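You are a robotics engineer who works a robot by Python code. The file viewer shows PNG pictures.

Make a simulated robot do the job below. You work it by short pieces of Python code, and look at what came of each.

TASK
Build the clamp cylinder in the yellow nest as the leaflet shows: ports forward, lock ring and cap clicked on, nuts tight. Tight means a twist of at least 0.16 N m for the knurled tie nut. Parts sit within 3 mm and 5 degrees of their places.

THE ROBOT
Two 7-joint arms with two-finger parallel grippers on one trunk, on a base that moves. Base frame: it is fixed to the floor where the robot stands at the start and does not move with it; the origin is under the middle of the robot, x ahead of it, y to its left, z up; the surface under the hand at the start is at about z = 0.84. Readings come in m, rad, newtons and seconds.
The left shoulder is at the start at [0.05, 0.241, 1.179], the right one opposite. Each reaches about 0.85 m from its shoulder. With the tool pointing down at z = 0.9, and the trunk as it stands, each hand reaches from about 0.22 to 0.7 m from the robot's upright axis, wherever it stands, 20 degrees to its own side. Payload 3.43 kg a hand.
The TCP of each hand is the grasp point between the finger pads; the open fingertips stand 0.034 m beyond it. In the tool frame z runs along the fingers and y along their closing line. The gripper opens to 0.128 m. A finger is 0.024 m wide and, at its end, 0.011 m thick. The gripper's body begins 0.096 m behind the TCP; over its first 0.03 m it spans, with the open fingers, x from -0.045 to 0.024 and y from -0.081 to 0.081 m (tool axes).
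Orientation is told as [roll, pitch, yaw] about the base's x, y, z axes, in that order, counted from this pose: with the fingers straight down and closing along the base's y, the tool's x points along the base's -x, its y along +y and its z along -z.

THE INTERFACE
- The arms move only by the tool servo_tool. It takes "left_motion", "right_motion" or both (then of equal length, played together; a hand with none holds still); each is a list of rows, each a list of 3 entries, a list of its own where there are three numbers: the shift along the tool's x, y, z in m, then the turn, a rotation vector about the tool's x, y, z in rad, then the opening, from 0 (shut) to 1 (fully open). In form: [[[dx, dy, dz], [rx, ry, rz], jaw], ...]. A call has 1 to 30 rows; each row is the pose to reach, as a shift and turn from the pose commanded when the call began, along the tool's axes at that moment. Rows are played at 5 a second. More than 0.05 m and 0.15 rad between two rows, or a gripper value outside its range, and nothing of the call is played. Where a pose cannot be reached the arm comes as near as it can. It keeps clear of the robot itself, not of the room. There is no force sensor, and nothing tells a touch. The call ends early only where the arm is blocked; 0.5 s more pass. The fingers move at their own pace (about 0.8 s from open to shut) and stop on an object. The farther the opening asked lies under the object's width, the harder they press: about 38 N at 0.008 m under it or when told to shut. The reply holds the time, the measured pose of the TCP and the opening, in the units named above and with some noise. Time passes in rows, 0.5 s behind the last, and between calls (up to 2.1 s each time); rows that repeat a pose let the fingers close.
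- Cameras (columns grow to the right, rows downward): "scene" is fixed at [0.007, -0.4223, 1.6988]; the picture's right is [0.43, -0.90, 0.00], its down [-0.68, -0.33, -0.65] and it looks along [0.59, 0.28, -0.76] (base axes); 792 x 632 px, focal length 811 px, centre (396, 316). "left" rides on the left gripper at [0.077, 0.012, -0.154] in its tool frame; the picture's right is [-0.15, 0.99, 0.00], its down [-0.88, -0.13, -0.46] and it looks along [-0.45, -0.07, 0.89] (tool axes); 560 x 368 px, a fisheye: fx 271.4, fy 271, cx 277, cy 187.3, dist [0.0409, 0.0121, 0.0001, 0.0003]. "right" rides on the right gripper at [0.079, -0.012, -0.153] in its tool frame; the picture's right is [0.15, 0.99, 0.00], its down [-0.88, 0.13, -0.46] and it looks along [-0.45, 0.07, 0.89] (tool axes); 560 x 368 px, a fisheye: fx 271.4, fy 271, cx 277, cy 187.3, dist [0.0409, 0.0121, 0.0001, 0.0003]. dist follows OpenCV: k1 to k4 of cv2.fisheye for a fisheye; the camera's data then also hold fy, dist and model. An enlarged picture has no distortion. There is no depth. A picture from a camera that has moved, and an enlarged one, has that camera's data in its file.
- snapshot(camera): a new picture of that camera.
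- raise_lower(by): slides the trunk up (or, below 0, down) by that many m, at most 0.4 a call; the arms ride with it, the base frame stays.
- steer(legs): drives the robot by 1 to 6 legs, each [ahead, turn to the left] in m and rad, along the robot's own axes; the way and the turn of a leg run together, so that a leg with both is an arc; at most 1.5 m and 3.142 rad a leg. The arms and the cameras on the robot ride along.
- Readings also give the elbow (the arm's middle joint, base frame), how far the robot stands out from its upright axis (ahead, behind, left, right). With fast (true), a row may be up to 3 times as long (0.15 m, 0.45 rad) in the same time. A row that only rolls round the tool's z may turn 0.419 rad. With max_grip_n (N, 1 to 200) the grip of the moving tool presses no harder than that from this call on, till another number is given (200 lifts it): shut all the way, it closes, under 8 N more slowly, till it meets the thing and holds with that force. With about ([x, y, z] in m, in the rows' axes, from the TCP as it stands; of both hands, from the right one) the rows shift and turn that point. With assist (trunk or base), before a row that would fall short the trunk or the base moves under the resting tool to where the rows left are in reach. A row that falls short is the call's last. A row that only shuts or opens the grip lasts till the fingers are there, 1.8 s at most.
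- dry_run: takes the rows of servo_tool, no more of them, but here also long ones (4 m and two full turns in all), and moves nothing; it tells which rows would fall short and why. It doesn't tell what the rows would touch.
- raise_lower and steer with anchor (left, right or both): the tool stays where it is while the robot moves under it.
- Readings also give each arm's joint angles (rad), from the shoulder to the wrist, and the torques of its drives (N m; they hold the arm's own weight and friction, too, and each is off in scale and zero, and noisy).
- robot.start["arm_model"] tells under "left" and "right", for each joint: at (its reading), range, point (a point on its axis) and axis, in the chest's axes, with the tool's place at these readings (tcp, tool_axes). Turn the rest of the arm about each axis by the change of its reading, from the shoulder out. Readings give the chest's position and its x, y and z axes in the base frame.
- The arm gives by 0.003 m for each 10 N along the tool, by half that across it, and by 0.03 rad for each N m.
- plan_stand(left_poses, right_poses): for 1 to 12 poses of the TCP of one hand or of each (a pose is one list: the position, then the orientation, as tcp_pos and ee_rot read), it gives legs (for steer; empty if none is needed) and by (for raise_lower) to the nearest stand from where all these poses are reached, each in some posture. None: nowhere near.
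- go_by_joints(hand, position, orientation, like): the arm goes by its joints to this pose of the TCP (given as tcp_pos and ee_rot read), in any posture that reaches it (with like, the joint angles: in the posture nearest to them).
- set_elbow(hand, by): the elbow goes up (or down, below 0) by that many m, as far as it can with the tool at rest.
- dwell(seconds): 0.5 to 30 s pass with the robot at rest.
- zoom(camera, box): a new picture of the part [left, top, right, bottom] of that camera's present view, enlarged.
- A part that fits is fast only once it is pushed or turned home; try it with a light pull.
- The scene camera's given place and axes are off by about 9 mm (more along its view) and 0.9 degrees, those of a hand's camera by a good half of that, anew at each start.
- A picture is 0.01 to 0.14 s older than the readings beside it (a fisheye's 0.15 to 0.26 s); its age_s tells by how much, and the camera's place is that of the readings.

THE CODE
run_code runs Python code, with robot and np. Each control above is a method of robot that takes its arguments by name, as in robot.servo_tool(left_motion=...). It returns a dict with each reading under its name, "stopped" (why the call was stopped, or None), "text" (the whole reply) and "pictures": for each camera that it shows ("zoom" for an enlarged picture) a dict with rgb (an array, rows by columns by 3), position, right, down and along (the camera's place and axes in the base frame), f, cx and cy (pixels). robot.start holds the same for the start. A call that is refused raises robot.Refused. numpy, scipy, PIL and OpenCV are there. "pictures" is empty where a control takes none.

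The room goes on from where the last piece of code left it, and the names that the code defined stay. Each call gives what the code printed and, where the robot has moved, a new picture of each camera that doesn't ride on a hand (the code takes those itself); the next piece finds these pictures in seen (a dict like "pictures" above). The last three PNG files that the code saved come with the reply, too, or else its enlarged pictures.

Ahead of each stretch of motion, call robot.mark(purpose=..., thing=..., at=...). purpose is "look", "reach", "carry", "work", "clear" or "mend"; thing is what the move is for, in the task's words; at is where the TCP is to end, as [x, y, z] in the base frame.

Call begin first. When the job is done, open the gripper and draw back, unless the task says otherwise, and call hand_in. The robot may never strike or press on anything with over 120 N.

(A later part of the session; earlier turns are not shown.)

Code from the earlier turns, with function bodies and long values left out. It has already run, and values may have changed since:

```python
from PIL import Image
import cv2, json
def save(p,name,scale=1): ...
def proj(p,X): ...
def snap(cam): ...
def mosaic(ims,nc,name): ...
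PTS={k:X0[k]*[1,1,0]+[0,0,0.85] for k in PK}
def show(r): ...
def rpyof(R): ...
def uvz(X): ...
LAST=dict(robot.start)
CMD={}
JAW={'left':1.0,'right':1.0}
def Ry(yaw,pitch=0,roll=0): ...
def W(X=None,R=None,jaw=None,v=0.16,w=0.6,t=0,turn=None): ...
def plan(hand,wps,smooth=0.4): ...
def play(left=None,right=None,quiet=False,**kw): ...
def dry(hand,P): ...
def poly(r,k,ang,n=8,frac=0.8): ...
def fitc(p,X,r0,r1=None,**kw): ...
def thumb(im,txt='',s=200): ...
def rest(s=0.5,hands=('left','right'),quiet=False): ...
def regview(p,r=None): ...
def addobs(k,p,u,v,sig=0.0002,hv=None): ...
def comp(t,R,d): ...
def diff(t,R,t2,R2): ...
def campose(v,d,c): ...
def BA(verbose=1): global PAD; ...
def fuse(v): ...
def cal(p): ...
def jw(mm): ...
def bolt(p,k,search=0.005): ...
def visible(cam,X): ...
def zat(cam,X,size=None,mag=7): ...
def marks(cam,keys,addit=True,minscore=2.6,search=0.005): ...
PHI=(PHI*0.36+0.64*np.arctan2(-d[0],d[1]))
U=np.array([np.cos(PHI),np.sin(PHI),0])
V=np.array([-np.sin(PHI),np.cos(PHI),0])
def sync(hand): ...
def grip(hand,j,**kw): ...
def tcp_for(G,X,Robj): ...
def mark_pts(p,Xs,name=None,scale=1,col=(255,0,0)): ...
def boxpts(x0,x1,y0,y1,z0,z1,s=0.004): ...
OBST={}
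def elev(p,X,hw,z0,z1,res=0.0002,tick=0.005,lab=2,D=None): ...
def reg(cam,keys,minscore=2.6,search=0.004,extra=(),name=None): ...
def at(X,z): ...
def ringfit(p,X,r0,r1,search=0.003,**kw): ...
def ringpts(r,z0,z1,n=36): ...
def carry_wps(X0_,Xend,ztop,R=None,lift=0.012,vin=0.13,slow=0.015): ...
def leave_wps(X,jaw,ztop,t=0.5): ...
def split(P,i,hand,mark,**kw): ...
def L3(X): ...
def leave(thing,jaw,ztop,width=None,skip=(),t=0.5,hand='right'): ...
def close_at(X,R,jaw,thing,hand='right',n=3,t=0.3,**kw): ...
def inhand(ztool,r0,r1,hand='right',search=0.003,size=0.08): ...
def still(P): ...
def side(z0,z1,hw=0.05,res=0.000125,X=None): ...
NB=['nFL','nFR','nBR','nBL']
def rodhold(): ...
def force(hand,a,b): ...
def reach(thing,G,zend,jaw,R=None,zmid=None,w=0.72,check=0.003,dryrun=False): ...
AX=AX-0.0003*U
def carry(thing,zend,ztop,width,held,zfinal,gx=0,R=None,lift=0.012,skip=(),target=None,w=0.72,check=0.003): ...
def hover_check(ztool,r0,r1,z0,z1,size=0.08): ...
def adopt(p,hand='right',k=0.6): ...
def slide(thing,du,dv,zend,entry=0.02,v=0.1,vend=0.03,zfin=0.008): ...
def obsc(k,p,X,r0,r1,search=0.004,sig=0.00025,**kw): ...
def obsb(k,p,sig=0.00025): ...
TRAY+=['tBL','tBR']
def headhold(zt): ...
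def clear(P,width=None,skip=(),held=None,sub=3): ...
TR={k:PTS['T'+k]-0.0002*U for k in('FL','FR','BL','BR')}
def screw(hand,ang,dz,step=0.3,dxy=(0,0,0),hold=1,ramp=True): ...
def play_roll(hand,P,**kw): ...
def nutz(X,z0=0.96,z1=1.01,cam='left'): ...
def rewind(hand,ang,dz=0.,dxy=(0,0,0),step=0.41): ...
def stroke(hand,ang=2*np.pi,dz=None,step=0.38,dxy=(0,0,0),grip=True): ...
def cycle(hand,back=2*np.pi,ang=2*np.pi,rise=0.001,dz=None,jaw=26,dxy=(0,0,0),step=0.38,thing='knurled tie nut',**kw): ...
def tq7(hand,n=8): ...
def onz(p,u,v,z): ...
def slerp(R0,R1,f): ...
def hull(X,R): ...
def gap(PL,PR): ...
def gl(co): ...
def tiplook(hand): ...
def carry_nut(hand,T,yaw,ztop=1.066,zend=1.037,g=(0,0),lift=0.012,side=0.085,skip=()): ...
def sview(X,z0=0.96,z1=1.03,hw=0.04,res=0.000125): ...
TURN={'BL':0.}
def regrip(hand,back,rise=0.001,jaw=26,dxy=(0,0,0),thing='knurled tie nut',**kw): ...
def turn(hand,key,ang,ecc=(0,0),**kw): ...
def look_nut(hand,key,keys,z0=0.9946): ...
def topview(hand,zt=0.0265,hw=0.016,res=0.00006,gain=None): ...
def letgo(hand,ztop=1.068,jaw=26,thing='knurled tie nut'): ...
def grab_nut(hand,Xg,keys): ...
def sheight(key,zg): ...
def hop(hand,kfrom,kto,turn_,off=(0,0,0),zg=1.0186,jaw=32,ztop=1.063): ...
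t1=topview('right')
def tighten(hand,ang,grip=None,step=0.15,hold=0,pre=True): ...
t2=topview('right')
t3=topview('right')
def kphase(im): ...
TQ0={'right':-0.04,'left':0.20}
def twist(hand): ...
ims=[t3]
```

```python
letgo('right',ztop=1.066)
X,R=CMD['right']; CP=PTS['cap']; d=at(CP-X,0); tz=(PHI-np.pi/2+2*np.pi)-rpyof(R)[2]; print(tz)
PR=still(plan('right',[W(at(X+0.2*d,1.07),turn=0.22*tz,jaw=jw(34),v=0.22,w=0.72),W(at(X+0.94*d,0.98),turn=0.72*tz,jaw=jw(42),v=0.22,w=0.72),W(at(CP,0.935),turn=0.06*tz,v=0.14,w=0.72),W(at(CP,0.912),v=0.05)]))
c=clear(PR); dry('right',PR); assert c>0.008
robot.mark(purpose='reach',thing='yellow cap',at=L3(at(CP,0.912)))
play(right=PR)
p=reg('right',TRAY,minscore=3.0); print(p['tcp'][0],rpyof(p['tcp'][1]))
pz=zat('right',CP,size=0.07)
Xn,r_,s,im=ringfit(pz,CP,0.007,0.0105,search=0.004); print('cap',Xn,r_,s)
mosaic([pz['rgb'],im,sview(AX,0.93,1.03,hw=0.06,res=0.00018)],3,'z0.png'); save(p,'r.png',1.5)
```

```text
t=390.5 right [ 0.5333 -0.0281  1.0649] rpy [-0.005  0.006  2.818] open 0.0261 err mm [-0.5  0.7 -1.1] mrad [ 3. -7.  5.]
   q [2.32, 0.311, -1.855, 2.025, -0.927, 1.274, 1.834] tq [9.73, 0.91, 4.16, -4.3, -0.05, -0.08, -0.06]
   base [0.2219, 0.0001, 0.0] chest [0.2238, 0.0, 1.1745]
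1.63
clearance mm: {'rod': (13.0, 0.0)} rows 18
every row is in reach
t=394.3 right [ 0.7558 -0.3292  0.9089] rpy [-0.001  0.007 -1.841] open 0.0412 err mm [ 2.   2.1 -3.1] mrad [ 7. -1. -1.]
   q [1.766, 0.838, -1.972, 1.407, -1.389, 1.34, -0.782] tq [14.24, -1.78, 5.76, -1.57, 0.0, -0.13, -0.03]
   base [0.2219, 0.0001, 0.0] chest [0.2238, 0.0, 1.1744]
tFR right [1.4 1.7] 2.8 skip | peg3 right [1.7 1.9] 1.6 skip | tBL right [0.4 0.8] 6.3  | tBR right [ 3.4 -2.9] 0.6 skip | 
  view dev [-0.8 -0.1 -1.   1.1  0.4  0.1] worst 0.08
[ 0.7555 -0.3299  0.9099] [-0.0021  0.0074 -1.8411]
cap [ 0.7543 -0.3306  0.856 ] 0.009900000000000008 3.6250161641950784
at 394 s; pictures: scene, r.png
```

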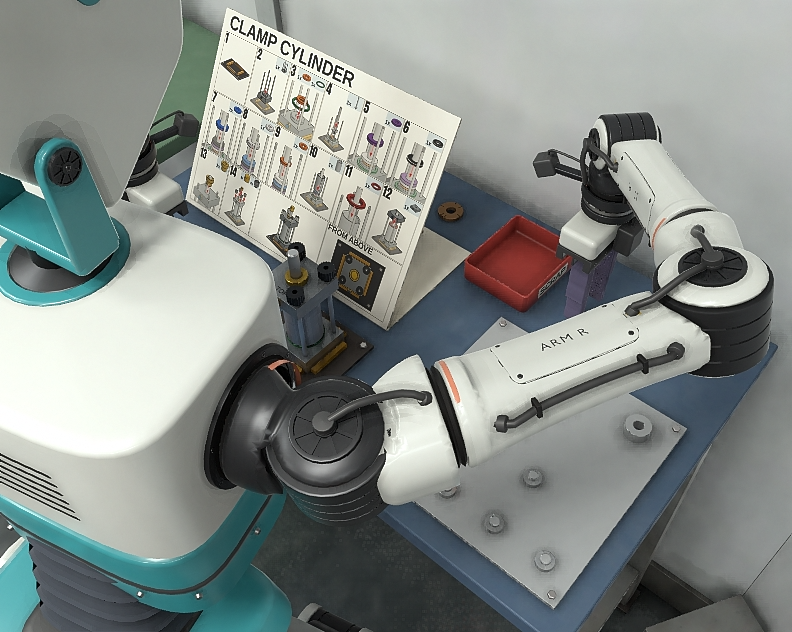

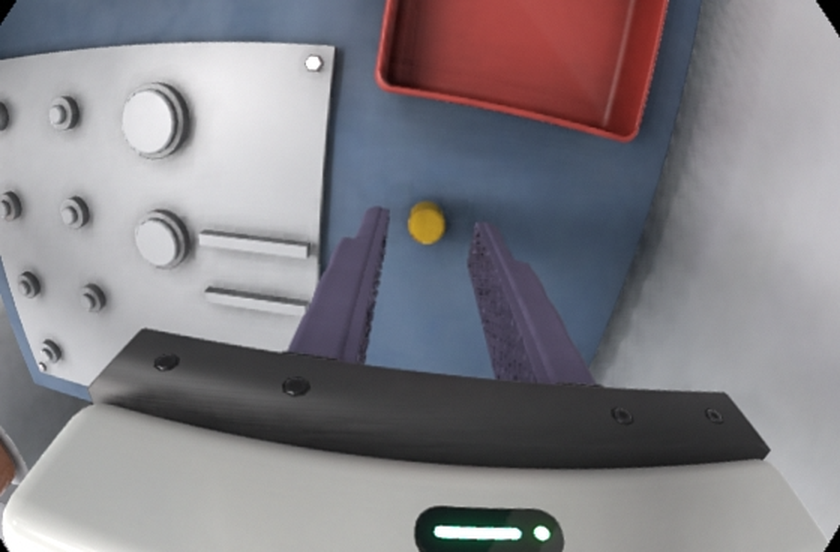

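```python
g,pz=grab_nut('left',PTS['nutA'],['nFL','nBL']); gA=g
assert np.abs(g[:2]).max()<0.001 and 0.018<LAST['left_opening']<0.022
P,c,Xe=carry_nut('left',TR['FL'],-1.8,g=gA[:2],zend=1.038,ztop=1.067); dry('left',P); assert c>0.004
robot.mark(purpose='carry',thing='knurled tie nut',at=L3(at(Xe,1.02)))
play(left=P)
p=reg('left',NB,minscore=2.8); print(p['tcp'][0],rpyof(p['tcp'][1]))
Xc,g,pz,im=inhand(gA[2],0.003,0.0036,hand='left',size=0.08); print('off uv',np.round(uvz(Xc-TR['FL'])[:2]*1000,1))
ims=[pz['rgb']]
for k_ in ('FR','BL'):
    zs=zat('left',at(TR[k_],0.9904),size=0.06); Xs_,r_,s,im=ringfit(zs,at(TR[k_],0.9904),0.003,0.0036,search=0.002); print(k_,np.round(uvz(Xs_-TR[k_])[:2]*1000,1),round(r_,4),round(s,1)); ims.append(im)
mosaic(ims+[sview(TR['FL'])],4,'z0.png')
print(LAST["left joints allow a turn about the tool's z of"])
```

```text
nFL left [ 0.5 -1.4] 3.7  | nBL left [ 0.6 -1.5] 4.3  | 
  view dev [-0.9 -0.6  0.8 -0.3  0.1 -0.9] worst 0.09
nut [0.575 0.216 0.859] 0.0033 4.7 tcp [0.5749 0.2168 0.9148] [-0.0007 -0.0029  2.8749]
t=396.9 left [0.5751 0.2159 0.8861] rpy [-0.001 -0.004  2.865] open 0.0203 err mm [ 0.1 -0.1  0.3] mrad [ 2.  4. -7.]
   q [1.56, 0.99, -1.758, 2.218, -1.691, 1.421, 0.963] tq [9.43, -1.2, 6.09, 1.35, -0.08, 0.05, 0.22]
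   base [0.2219, 0.0001, 0.0] chest [0.2238, 0.0, 1.1744]
nFL left [-1.  -0.6] 3.9  | nBL left [-0.8 -0.6] 4.5  | 
  view dev [ 0.  -0.3  0.6 -0.9 -0.1 -0.8] worst 0.04
[0.5752 0.2162 0.8855] [-0.0002 -0.0041  2.8658]
held [0.5748 0.2162 0.859 ] r 0.0033 score 5.4 in tool mm [-0.3  0.1 26.5]
clearance mm: {'tie-1+1': (7.9, 19.0), 'rod': (8.5, 18.0), 'tube': (21.5, 19.0), 'collar': (20.1, 19.0), 'nutBL': (23.5, 19.0), 'table': (2.8, 0.0)} rows 21
every row is in reach
t=401.2 left [0.546  0.0221 1.0382] rpy [ 0.004  0.002 -1.797] open 0.0203 err mm [-2.1 -0.3  0.2] mrad [ 1. -4.  3.]
   q [1.946, 0.33, -1.597, 2.002, -1.215, 1.511, 3.002] tq [11.09, -0.12, 6.37, -1.06, -0.13, 0.04, 0.21]
   base [0.2219, 0.0001, 0.0] chest [0.224, 0.0008, 1.1759]
nFL left [-1.2  1.1] 3.9  | nFR left [-1.4  1. ] 2.1 skip | nBR left [-4.2  2.7] 0.6 skip | nBL left [-1.6  1.7] 3.8  | 
  view dev [-1.1  1.6 -0.4 -1.7 -0.6  0.2] worst 0.36
[0.5473 0.0207 1.0386] [ 0.0057  0.0014 -1.7972]
held [0.5475 0.0204 1.0121] r 0.0034 score 1.8 in tool mm [-0.3  0.1 26.5]
off uv [-0.1 -1.8]
FR [-0.2 -0.2] 0.0033 2.0
BL [ 0.8 -1.7] 0.0034 1.9
[6.109, 0.0]
at 401 s; pictures: scene
```

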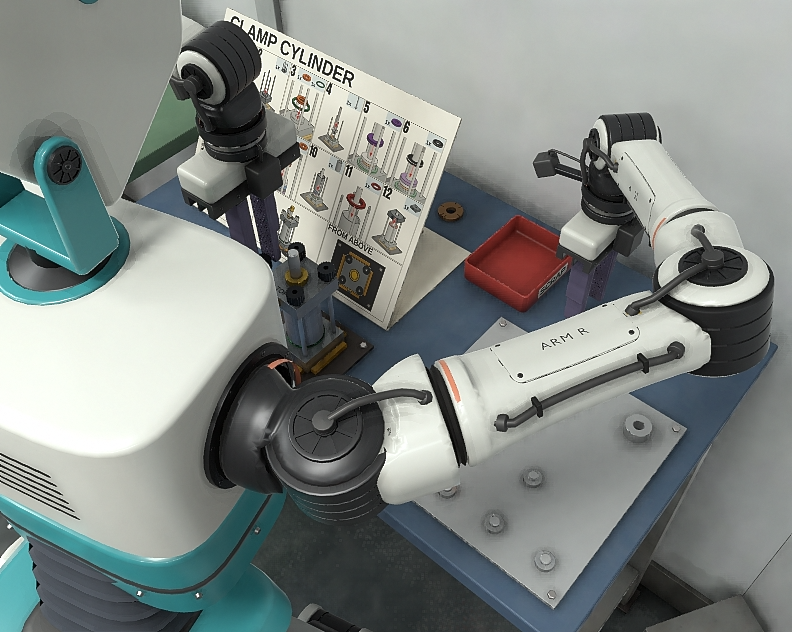

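```python
snap('scene')
for k_,z_,r0,r1 in (('BR',0.9903,0.003,0.0036),('FR',0.9904,0.003,0.0036),('BL',0.9904,0.003,0.0036)):
    zs=zat('scene',at(TR[k_],z_),size=0.1); Xs_,r_,s,im=ringfit(zs,at(TR[k_],z_),r0,r1,search=0.002); print(k_,np.round(uvz(Xs_-TR[k_])[:2]*1000,1),round(r_,4),round(s,1))
def plan_view(p,C,hw,res=0.0001,marks_=()):
    xs=np.arange(-hw,hw,res); Q=C-xs[None,:,None]*V-xs[:,None,None]*U
    uv=proj(p,Q.reshape(-1,3)).reshape(len(xs),len(xs),2).astype(np.float32); im=cv2.remap(p['rgb'],uv[...,0],uv[...,1],cv2.INTER_CUBIC).copy()
    for M,r_ in marks_:
        c=(int(round((hw-(M-C)@V)/res*8)),int(round((hw-(M-C)@U)/res*8))); cv2.circle(im,c,int(r_/res*8),(255,255,0),1,cv2.LINE_AA,3)
    return im
zs=zat('left',at(TR['FL'],0.9713),size=0.05)
a=plan_view(zs,at(TR['FL'],0.9713),0.015,res=0.00005,marks_=[(at(TR['FL'],0.9713),0.0039)])
zs2=zat('left',at(AX,0.9713),size=0.13)
b=plan_view(zs2,at(AX,0.9713),0.048,res=0.00016)
for du in (-0.035,0.035):
    r_=int((0.048-du)/0.00016); cv2.line(b,(0,r_),(599,r_),(255,255,0),1); cv2.line(b,(r_,0),(r_,599),(255,255,0),1)
mosaic([a,b,pz['rgb']],3,'z1.png')
Image.fromarray(sview(TR['FL'])).save('z2.png')
```

```text
BR [-0.3 -1. ] 0.0034 3.1
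FR [-0.4  0.2] 0.0034 2.4
BL [ 0.9 -1. ] 0.0033 2.8
at 401 s; pictures: z1.png, z2.png
```

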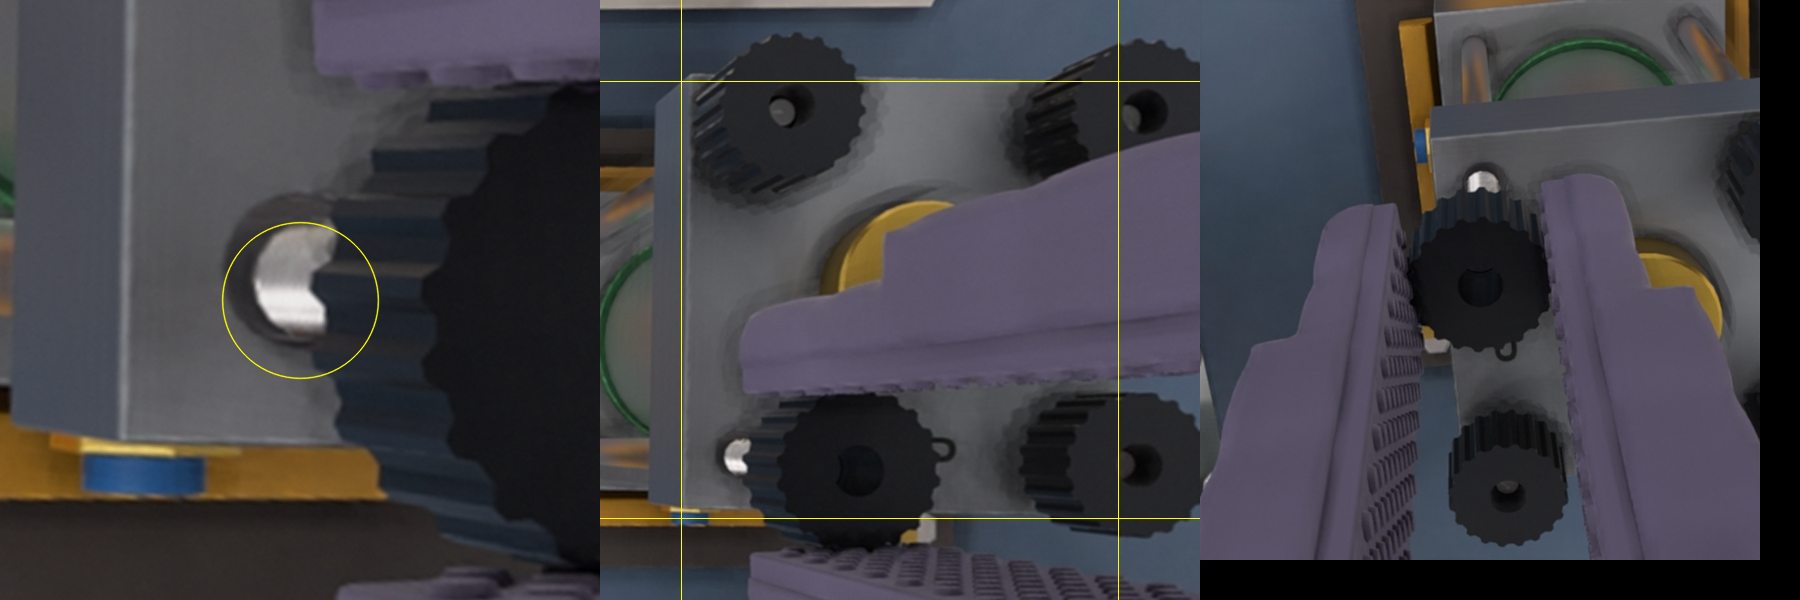

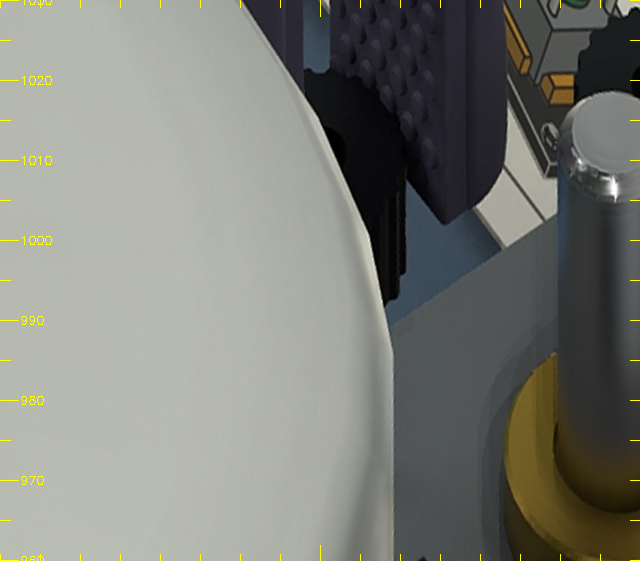

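```python
TR0={k:v.copy() for k,v in TR.items()}
for k_,(du,dv) in {'BR':(-0.3,-1.0),'FR':(-0.4,0.1),'BL':(0.9,-1.2),'FL':(0.9,-0.3)}.items(): TR[k_]=TR0[k_]+(du*U+dv*V)/1000
adopt(p,'left',k=1)
X=CMD['left'][0]; X1=X+0.0011*U+0.0015*V
robot.mark(purpose='carry',thing='knurled tie nut',at=L3(at(X1,1.0203)))
A0=LAST
play(left=still(plan('left',[W(X1-[0,0,0.002],Ry(-1.86),t=0.4),W(at(X1,1.0203),v=0.02)],smooth=0.3)))
print('force',np.round(force('left',A0,LAST),1))
LK=['nFL','nBL']
p=reg('left',LK,minscore=2.6); print(p['tcp'][0],rpyof(p['tcp'][1]))
Xc,g,pz,im=inhand(gA[2],0.003,0.0036,hand='left',size=0.08); print('off uv',np.round(uvz(Xc-TR['FL'])[:2]*1000,1))
sF0=sview(TR['FL'])
mosaic([pz['rgb'],sF0],2,'z0.png')
print(LAST["left joints allow a turn about the tool's z of"])
```

```text
t=403.1 left [0.548  0.0225 1.0214] rpy [ 0.001 -0.004 -1.859] open 0.0203 err mm [-0.8  0.7  1.1] mrad [-4.  0.  1.]
   q [1.908, 0.333, -1.62, 2.012, -1.257, 1.489, 2.944] tq [9.77, -0.51, 5.44, -0.77, 0.01, 0.29, 0.22]
   base [0.2219, 0.0001, 0.0] chest [0.2238, 0.0008, 1.176]
force [-0.5  0.9 -3.5]
nFL left [-1.8  0.5] 3.8  | nBL left [-1.6  0.8] 4.0  | 
  view dev [-0.4  1.  -0.1 -0.7 -0.1  0.1] worst 0.19
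[0.5488 0.0218 1.0215] [ 0.0017 -0.0041 -1.8591]
held [0.5488 0.0214 0.995 ] r 0.0034 score 1.4 in tool mm [-0.3  0.1 26.5]
off uv [ 0.  -0.2]
[5.934, -1.222]
at 403 s; pictures: scene, z0.png
```

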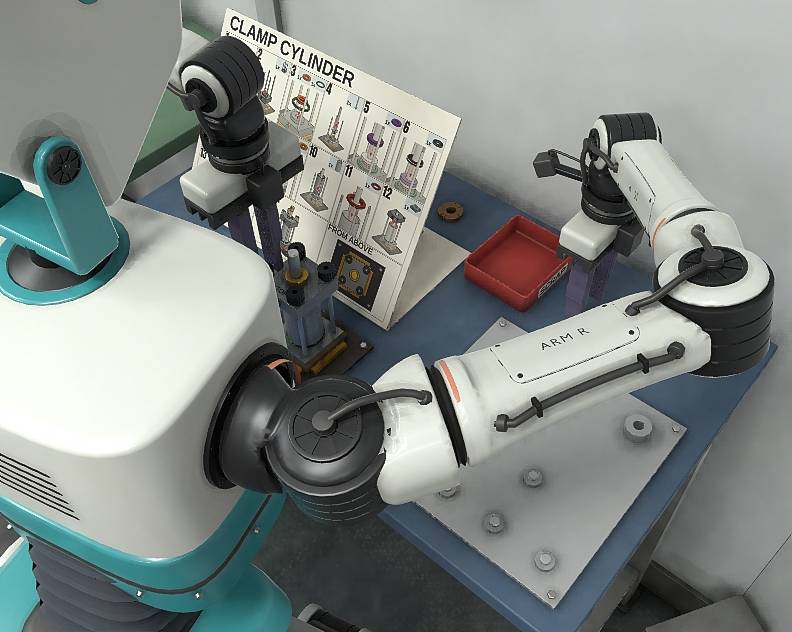

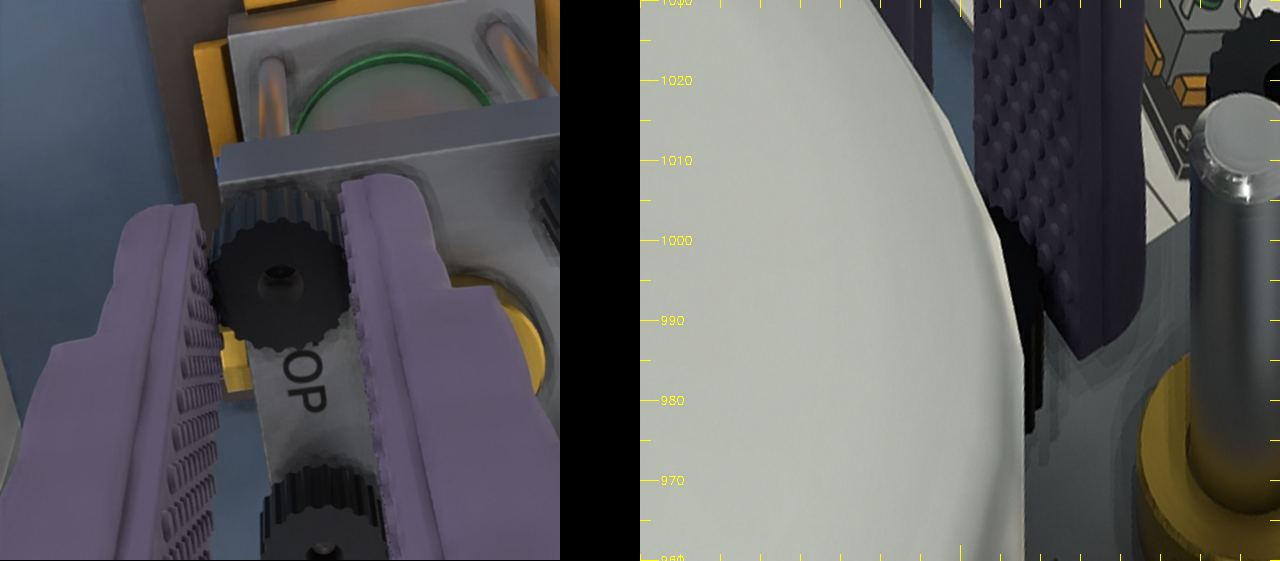

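```python
TURN['FL']=0.
sh=turn('left','FL',5.6,ecc=(-0.0002,0),dz=0.0012)
regrip('left',5.6,rise=0.0004,dxy=sh)
g,pz=look_nut('left','FL',LK); sF1=sview(TR['FL'])
assert np.abs(g[:2]).max()<0.0015
sh=turn('left','FL',5.6,ecc=(g[0]*0.6,0))
regrip('left',5.6,rise=0.0007,dxy=sh)
g,pz2=look_nut('left','FL',LK); sF2=sview(TR['FL'])
mosaic([pz['rgb'],sF1,pz2['rgb'],sF2],2,'z0.png')
```

```text
t=406.7 left [0.5493 0.0209 1.0205] rpy [-0.006 -0.005 -1.177] open 0.0194 err mm [ 0.7 -0.9  1.4] mrad [-7.  4. -0.]
   q [1.656, 0.318, -1.384, 2.012, -1.403, 1.719, -2.601] tq [10.56, -0.79, 5.16, 0.44, 0.44, 1.04, 0.18]
   base [0.2219, 0.0, 0.0] chest [0.2233, -0.0004, 1.1773]
FL turns 0.89
t=411.5 left [0.5476 0.0214 1.0196] rpy [ 0.004 -0.004 -1.856] open 0.0196 err mm [-1.1 -0.2  0.1] mrad [-5. -3.  4.]
   q [2.128, 0.3, -1.836, 2.018, -1.115, 1.281, 2.866] tq [9.43, -0.55, 5.47, -1.72, -0.39, -0.07, 0.25]
   base [0.2218, 0.0, 0.0] chest [0.223, -0.0001, 1.1774]
nFL left [-1.5 -0.5] 3.9  | nBL left [-1.4 -0.1] 4.0  | 
  view dev [ 0.7  1.   0.2 -0.4  0.   0.9] worst 0.24
held [0.5488 0.0213 0.9937] r 0.0034 score 1.2 in tool mm [-0.4  0.  25.7]
tcp [0.5488 0.0218 1.0194] off uv [ 0.1 -0.3]
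t=415.1 left [0.5491 0.0222 1.0178] rpy [-0.004  0.    -1.18 ] open 0.0193 err mm [ 0.6  0.6 -0.8] mrad [-2.  4. -3.]
   q [1.635, 0.314, -1.375, 2.012, -1.417, 1.737, -2.601] tq [10.61, -0.05, 5.83, -0.47, -0.55, 0.63, 0.18]
   base [0.2219, 0.0001, 0.0] chest [0.2229, -0.0015, 1.1779]
FL turns 1.78
t=420.3 left [0.5494 0.0225 1.0181] rpy [ 0.002  0.001 -1.858] open 0.0196 err mm [ 0.8  1.1 -1.2] mrad [ 0. -2.  2.]
   q [2.133, 0.297, -1.838, 2.014, -1.108, 1.283, 2.861] tq [10.72, 0.28, 5.88, -1.82, -0.1, 0.09, 0.19]
   base [0.2219, 0.0001, 0.0] chest [0.224, -0.0005, 1.1749]
nFL left [-0.   0.1] 3.9  | nBL left [0.  0.7] 3.8  | 
  view dev [-0.7 -0.3 -0.3 -0.3 -0.7  1. ] worst 0.28
held [0.5489 0.0213 0.9928] r 0.0034 score 1.6 in tool mm [-0.6  0.1 25.5]
tcp [0.5489 0.022  1.0184] off uv [ 0.1 -0.2]
at 420 s; pictures: scene, z0.png
```

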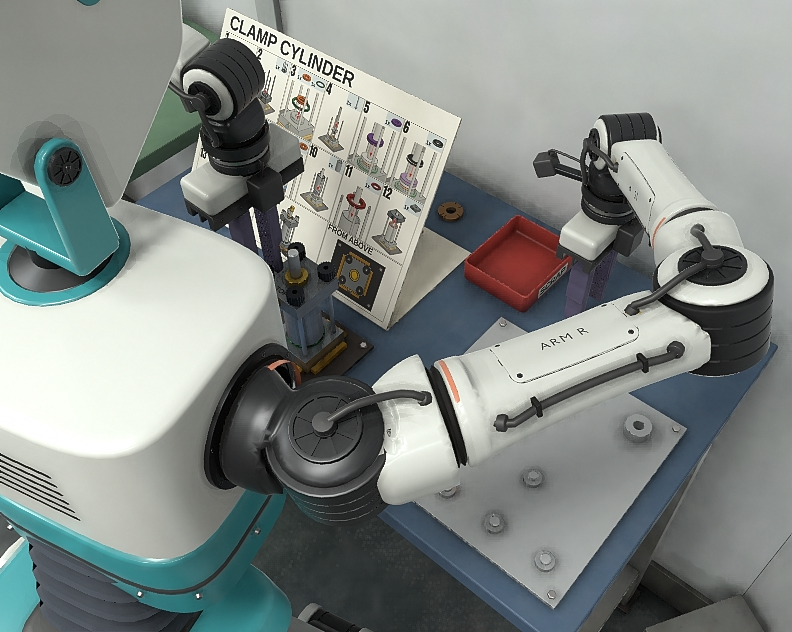

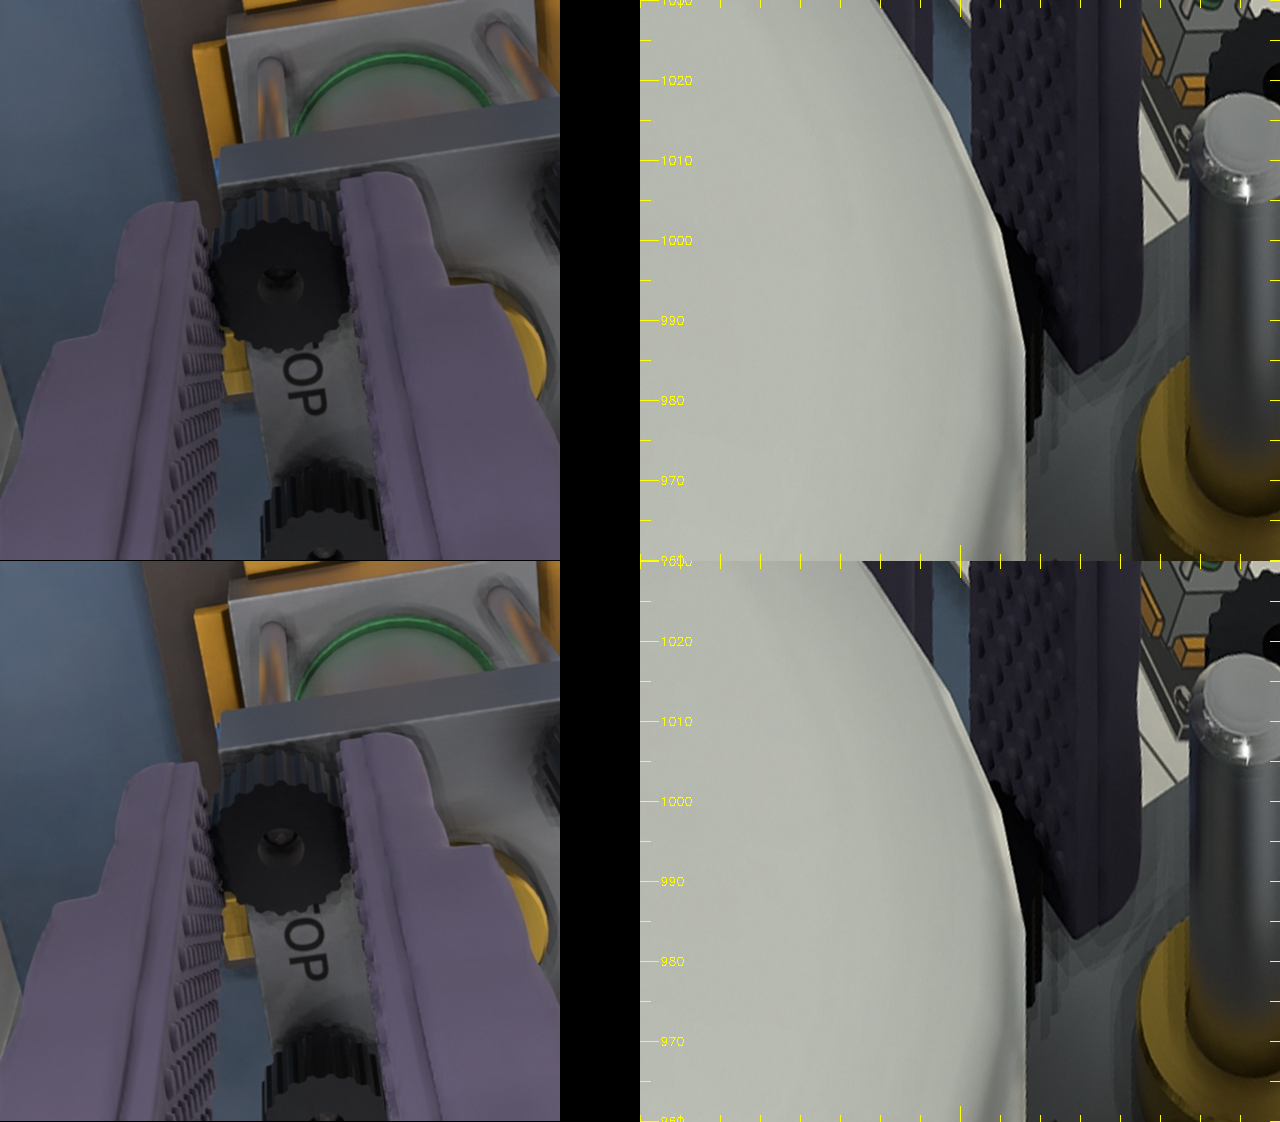

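```python
sh=turn('left','FL',5.6,ecc=(g[0]*0.6,0))
regrip('left',5.6,rise=0.0008,dxy=sh)
g,pz=look_nut('left','FL',LK)
assert np.abs(g[:2]).max()<0.0015
sh=turn('left','FL',5.6,ecc=(g[0]*0.6,0))
regrip('left',4.8,rise=0.0006,dxy=sh,max_grip_n=200)
t0=topview('left'); print('phase',round(kphase(t0),1))
X,R=CMD['left']; robot.mark(purpose='work',thing='knurled tie nut',at=L3(X))
r=play_roll('left',screw('left',3.3,0.0004,step=0.3,hold=0)); TURN['FL']+=3.3; print(TURN['FL']/2/np.pi)
t1=topview('left'); print('twist',round(twist('left'),2),'phase',round(kphase(t1),1))
mosaic([t0,t1,sview(TR['FL'])],3,'z0.png')
```

```text
t=423.9 left [0.5489 0.0225 1.0173] rpy [-0.006 -0.004 -1.177] open 0.0196 err mm [ 0.5  1.1 -1.1] mrad [-6.  4. -0.]
   q [1.651, 0.318, -1.379, 2.014, -1.405, 1.728, -2.601] tq [11.69, -1.28, 6.43, -0.63, -0.07, 0.15, 0.17]
   base [0.2219, 0.0001, 0.0] chest [0.2239, -0.0005, 1.1744]
FL turns 2.67
t=429.1 left [0.5479 0.0216 1.0201] rpy [ 0.005  0.001 -1.86 ] open 0.0195 err mm [-0.6  0.6  0.9] mrad [-0. -5. -0.]
   q [2.117, 0.298, -1.82, 2.014, -1.121, 1.299, 2.869] tq [10.61, -0.15, 5.99, -2.03, -0.06, 0.07, 0.27]
   base [0.2219, 0.0001, 0.0] chest [0.224, -0.0005, 1.175]
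nFL left [-0.9 -0.3] 4.0  | nBL left [-0.6  0.3] 4.0  | 
  view dev [-0.1  0.4  0.6 -0.  -0.2 -0.4] worst 0.27
held [0.5484 0.0212 0.9919] r 0.0034 score 1.9 in tool mm [-0.2 -0.  27.6]
tcp [0.5483 0.0214 1.0195] off uv [-0.3 -0.5]
t=432.8 left [0.5486 0.022  1.018 ] rpy [-0.005  0.    -1.176] open 0.0193 err mm [ 0.2  1.  -0.3] mrad [-2.  5.  1.]
   q [1.634, 0.311, -1.372, 2.012, -1.419, 1.74, -2.597] tq [11.43, -1.53, 6.74, -0.19, -0.13, 0.17, 0.16]
   base [0.2219, 0.0001, 0.0] chest [0.2236, -0.0003, 1.1774]
FL turns 3.57
t=437.0 left [0.5488 0.0221 1.0178] rpy [ 0.003 -0.001 -2.651] open 0.0198 err mm [ 0.3  1.2 -1.1] mrad [-3. -1.  9.]
   q [2.005, 0.323, -1.717, 2.014, -1.196, 1.395, 2.117] tq [10.63, -0.62, 6.2, -1.59, 0.06, 0.31, 0.13]
   base [0.2219, 0.0, 0.0] chest [0.2235, -0.0011, 1.1751]
phase 4.7
t=439.8 left [0.5484 0.0221 1.018 ] rpy [ 0.002 -0.002  0.327] open 0.0197 err mm [-0.1  1.2 -0.5] mrad [ 3. -1.  4.]
   q [1.733, 0.323, -1.461, 2.009, -1.363, 1.653, -1.108] tq [11.11, -1.73, 6.81, 0.22, 0.34, -0.03, 0.11]
   base [0.2219, 0.0001, 0.0] chest [0.2236, -0.001, 1.1755]
4.09028203746171
twist 0.09 phase -7.8
at 440 s; pictures: scene, z0.png
```

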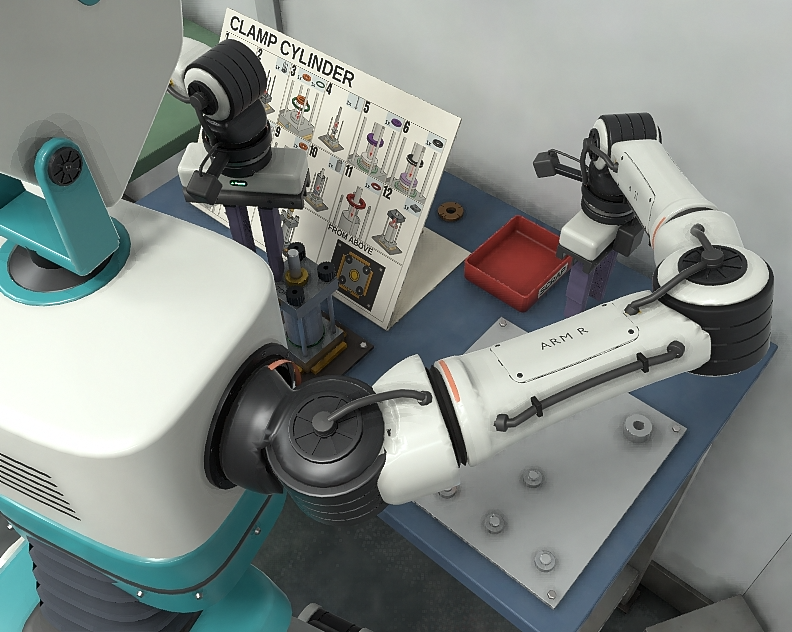

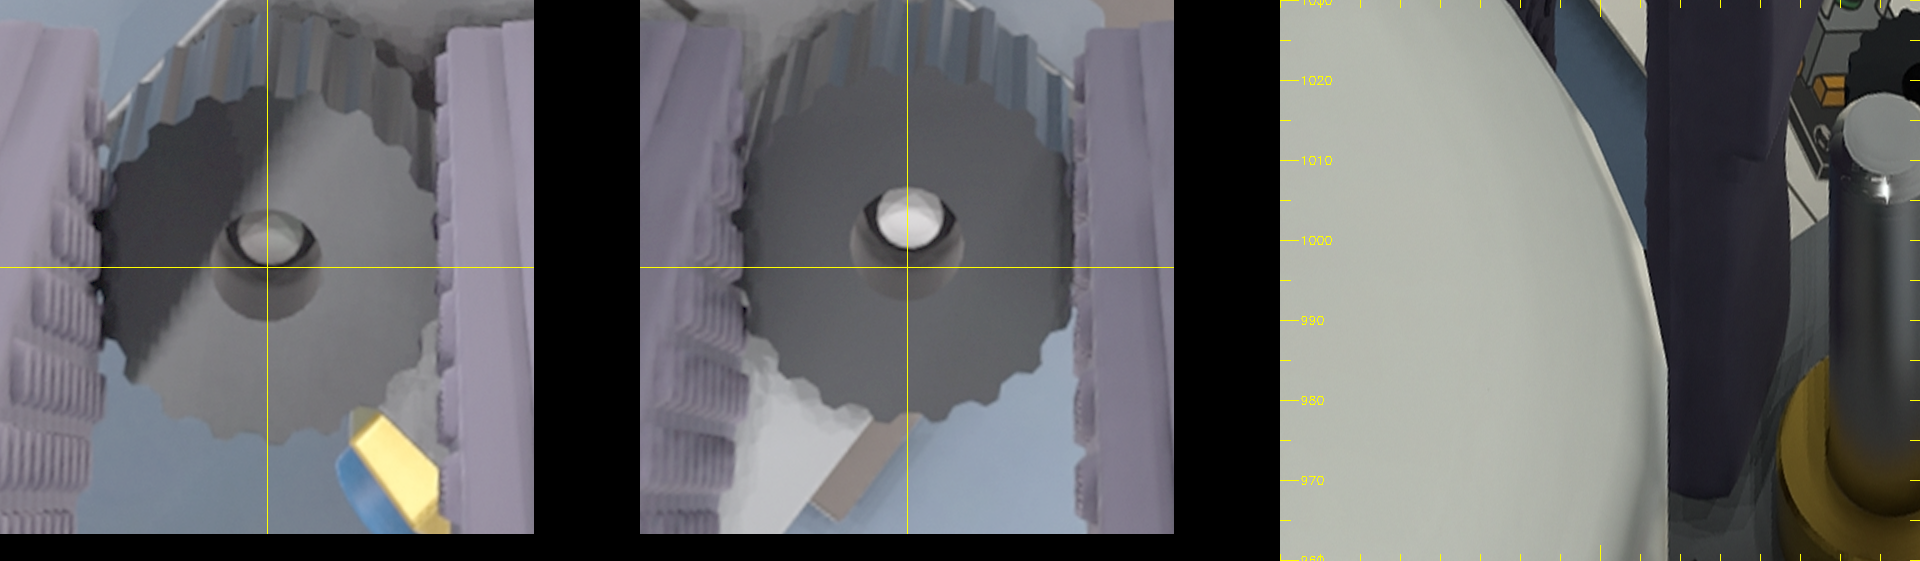

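```python
ims=[t1]
for i in range(7):
    tighten('left',0.14,step=0.14); ims.append(topview('left')); print('  twist',round(twist('left'),2),'phase',round(kphase(ims[-1]),1))
    if twist('left')>0.29: break
mosaic(ims,3,'z0.png')
```

```text
t=440.5 left [0.5488 0.0222 1.0186] rpy [ 0.    -0.001  0.185] open 0.0191 err mm [0.3 1.3 0.1] mrad [ 0. -1.  2.]
   q [1.723, 0.321, -1.45, 2.011, -1.368, 1.662, -1.248] tq [11.23, -0.24, 6.9, -0.8, -0.43, -0.02, 0.14]
   base [0.2218, 0.0001, 0.0] chest [0.2233, -0.001, 1.1755]
  twist 0.06 phase 2.0
t=441.1 left [0.5492 0.0223 1.0186] rpy [0.001 0.    0.054] open 0.0191 err mm [0.7 1.4 0.1] mrad [ 1.  0. 11.]
   q [1.712, 0.321, -1.442, 2.012, -1.374, 1.67, -1.377] tq [11.0, -1.23, 6.66, -0.36, -0.16, 0.2, -0.08]
   base [0.2219, 0.0001, 0.0] chest [0.2235, -0.0011, 1.1755]
  twist 0.28 phase 5.8
t=441.9 left [0.5491 0.0219 1.0177] rpy [-0.003 -0.005 -0.089] open 0.0191 err mm [ 0.6  1.  -0.8] mrad [-3. -5.  8.]
   q [1.703, 0.323, -1.431, 2.014, -1.382, 1.677, -1.518] tq [10.66, -0.43, 6.71, 0.37, 0.11, 0.55, -0.11]
   base [0.2219, 0.0, 0.0] chest [0.2236, -0.0013, 1.1755]
  twist 0.31 phase 7.5
at 442 s; pictures: scene, z0.png
```

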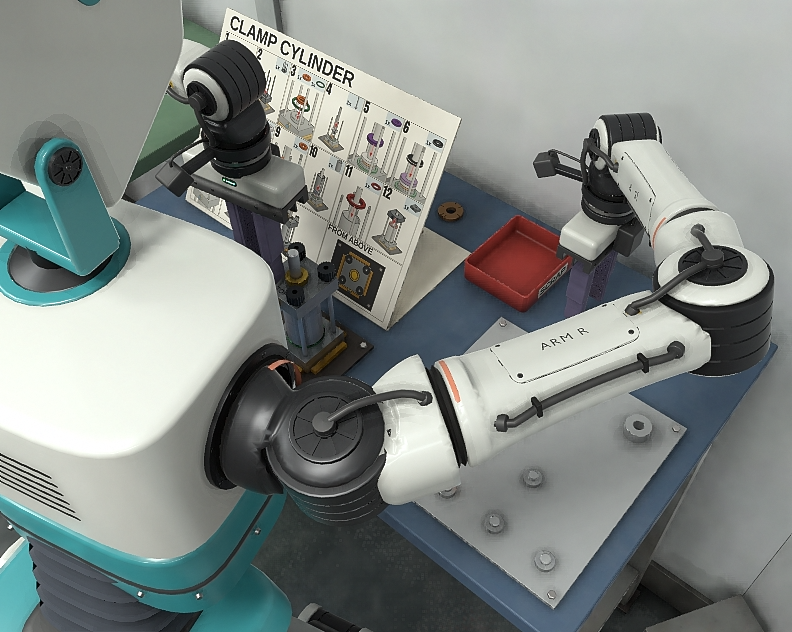

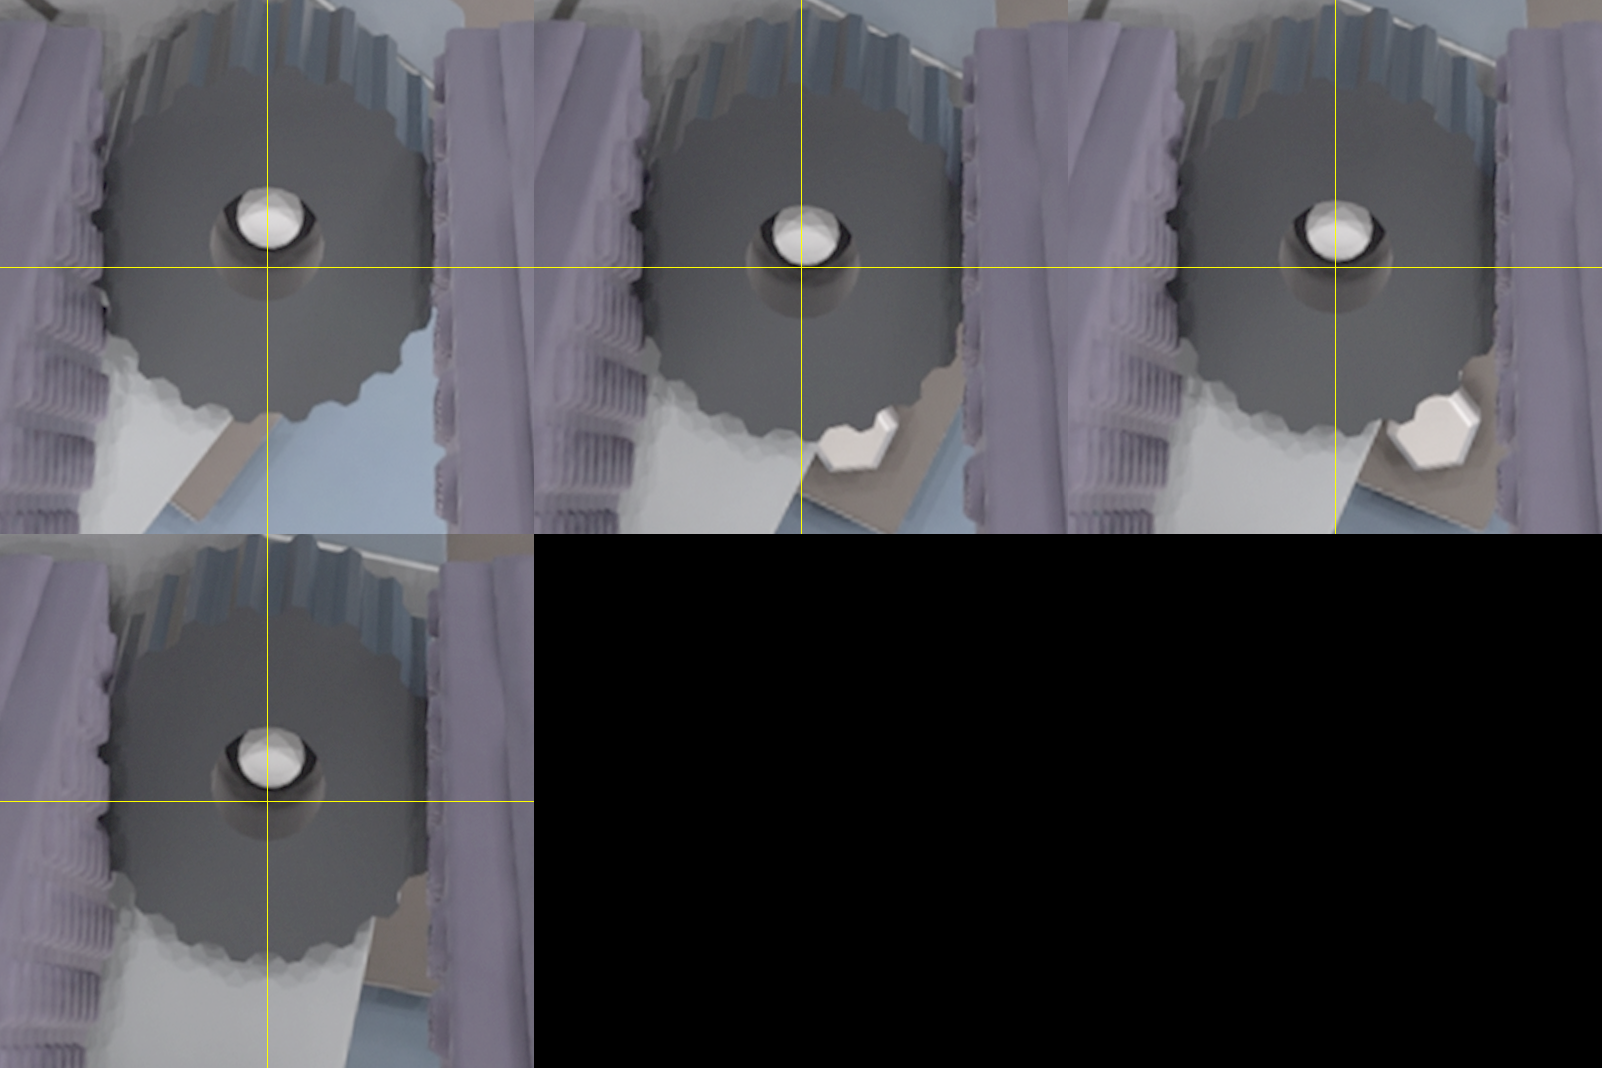

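```python
for k_ in ('FL','FR','BL','BR'): OBST['nut'+k_]=(TR[k_][0],TR[k_][1],0.011,0.9907)
X,R=CMD['left']; park=np.array([0.55,0.25,1.08])
robot.mark(purpose='clear',thing='knurled tie nut',at=L3(park))
j0=JAW['left']; JAW['left']=jw(26)
P=still([(X,R,jw(26))]+plan('left',[W(X+[0,0,0.012],v=0.06),W(at(X,1.06),v=0.16),W(at(X+0.15*(park-X),1.074),jaw=jw(40),v=0.18),W(park,jaw=1.0,v=0.22)],smooth=0.35)); JAW['left']=j0
c=clear(P,skip=('nutFL','tie-1+1')); assert c>0.002
play(left=P)
snap('scene'); zs=zat('scene',at(AX,1.0197),size=0.1); Xs_,r_,s,im=ringfit(zs,at(AX,1.0197),0.0045,0.0056,search=0.002); print('rod top',np.round(uvz(Xs_-AX)[:2]*1000,1),round(r_,4),round(s,1))
for k_ in ('BR','FR','BL'):
    z_=0.9904; zs2=zat('scene',at(TR[k_],z_),size=0.1); X2,r_,s,_=ringfit(zs2,at(TR[k_],z_),0.003,0.0036,search=0.002); print(k_,np.round(uvz(X2-TR0[k_])[:2]*1000,1),round(r_,4),round(s,1))
p=reg('right',['tBL'],minscore=3.0); print(p['tcp'][0],rpyof(p['tcp'][1]))
pz=zat('right',CP,size=0.06)
Xn,r_,s,im2=ringfit(pz,CP,0.007,0.0105,search=0.004); print('cap',Xn,r_,s)
mosaic([pz['rgb'],im2,im],3,'z0.png')
Image.fromarray(sview(AX,0.93,1.04,hw=0.06,res=0.00016)).save('z1.png')
save(cal(snap('left')),'l.png',1.5)
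```

```text
clearance mm: {'tie-1-1': (23.1, 0.0), 'rod': (2.9, 1.0), 'tube': (13.0, 0.0), 'collar': (3.8, 0.0), 'nutFR': (14.9, 0.0), 'nutBL': (28.7, 0.7)} rows 12
t=444.9 left [0.5497 0.2521 1.0796] rpy [-0.001  0.003 -0.096] open 0.1277 err mm [-0.3  2.1 -0.4] mrad [-1.  3.  1.]
   q [1.789, 1.1, -1.286, 2.21, -1.189, 1.883, -2.049] tq [8.4, -2.84, 5.3, -1.29, -0.07, 0.16, 0.25]
   base [0.2219, 0.0, 0.0] chest [0.2237, 0.0006, 1.1747]
rod top [0.3 0. ] 0.005 3.2
BR [-0.3 -1. ] 0.0034 2.9
FR [-0.4  0.2] 0.0034 2.7
BL [ 1. -1.] 0.0033 2.9
tBL right [0.  0.7] 6.1  | 
  view dev [-0.7  0.1 -1.   1.   0.7  0.3] worst 0.08
[ 0.7555 -0.3301  0.9098] [-0.002   0.0076 -1.8413]
cap [ 0.7544 -0.3306  0.856 ] 0.010000000000000009 3.7356510767270272
at 445 s; pictures: scene, z0.png, z1.png, l.png
```

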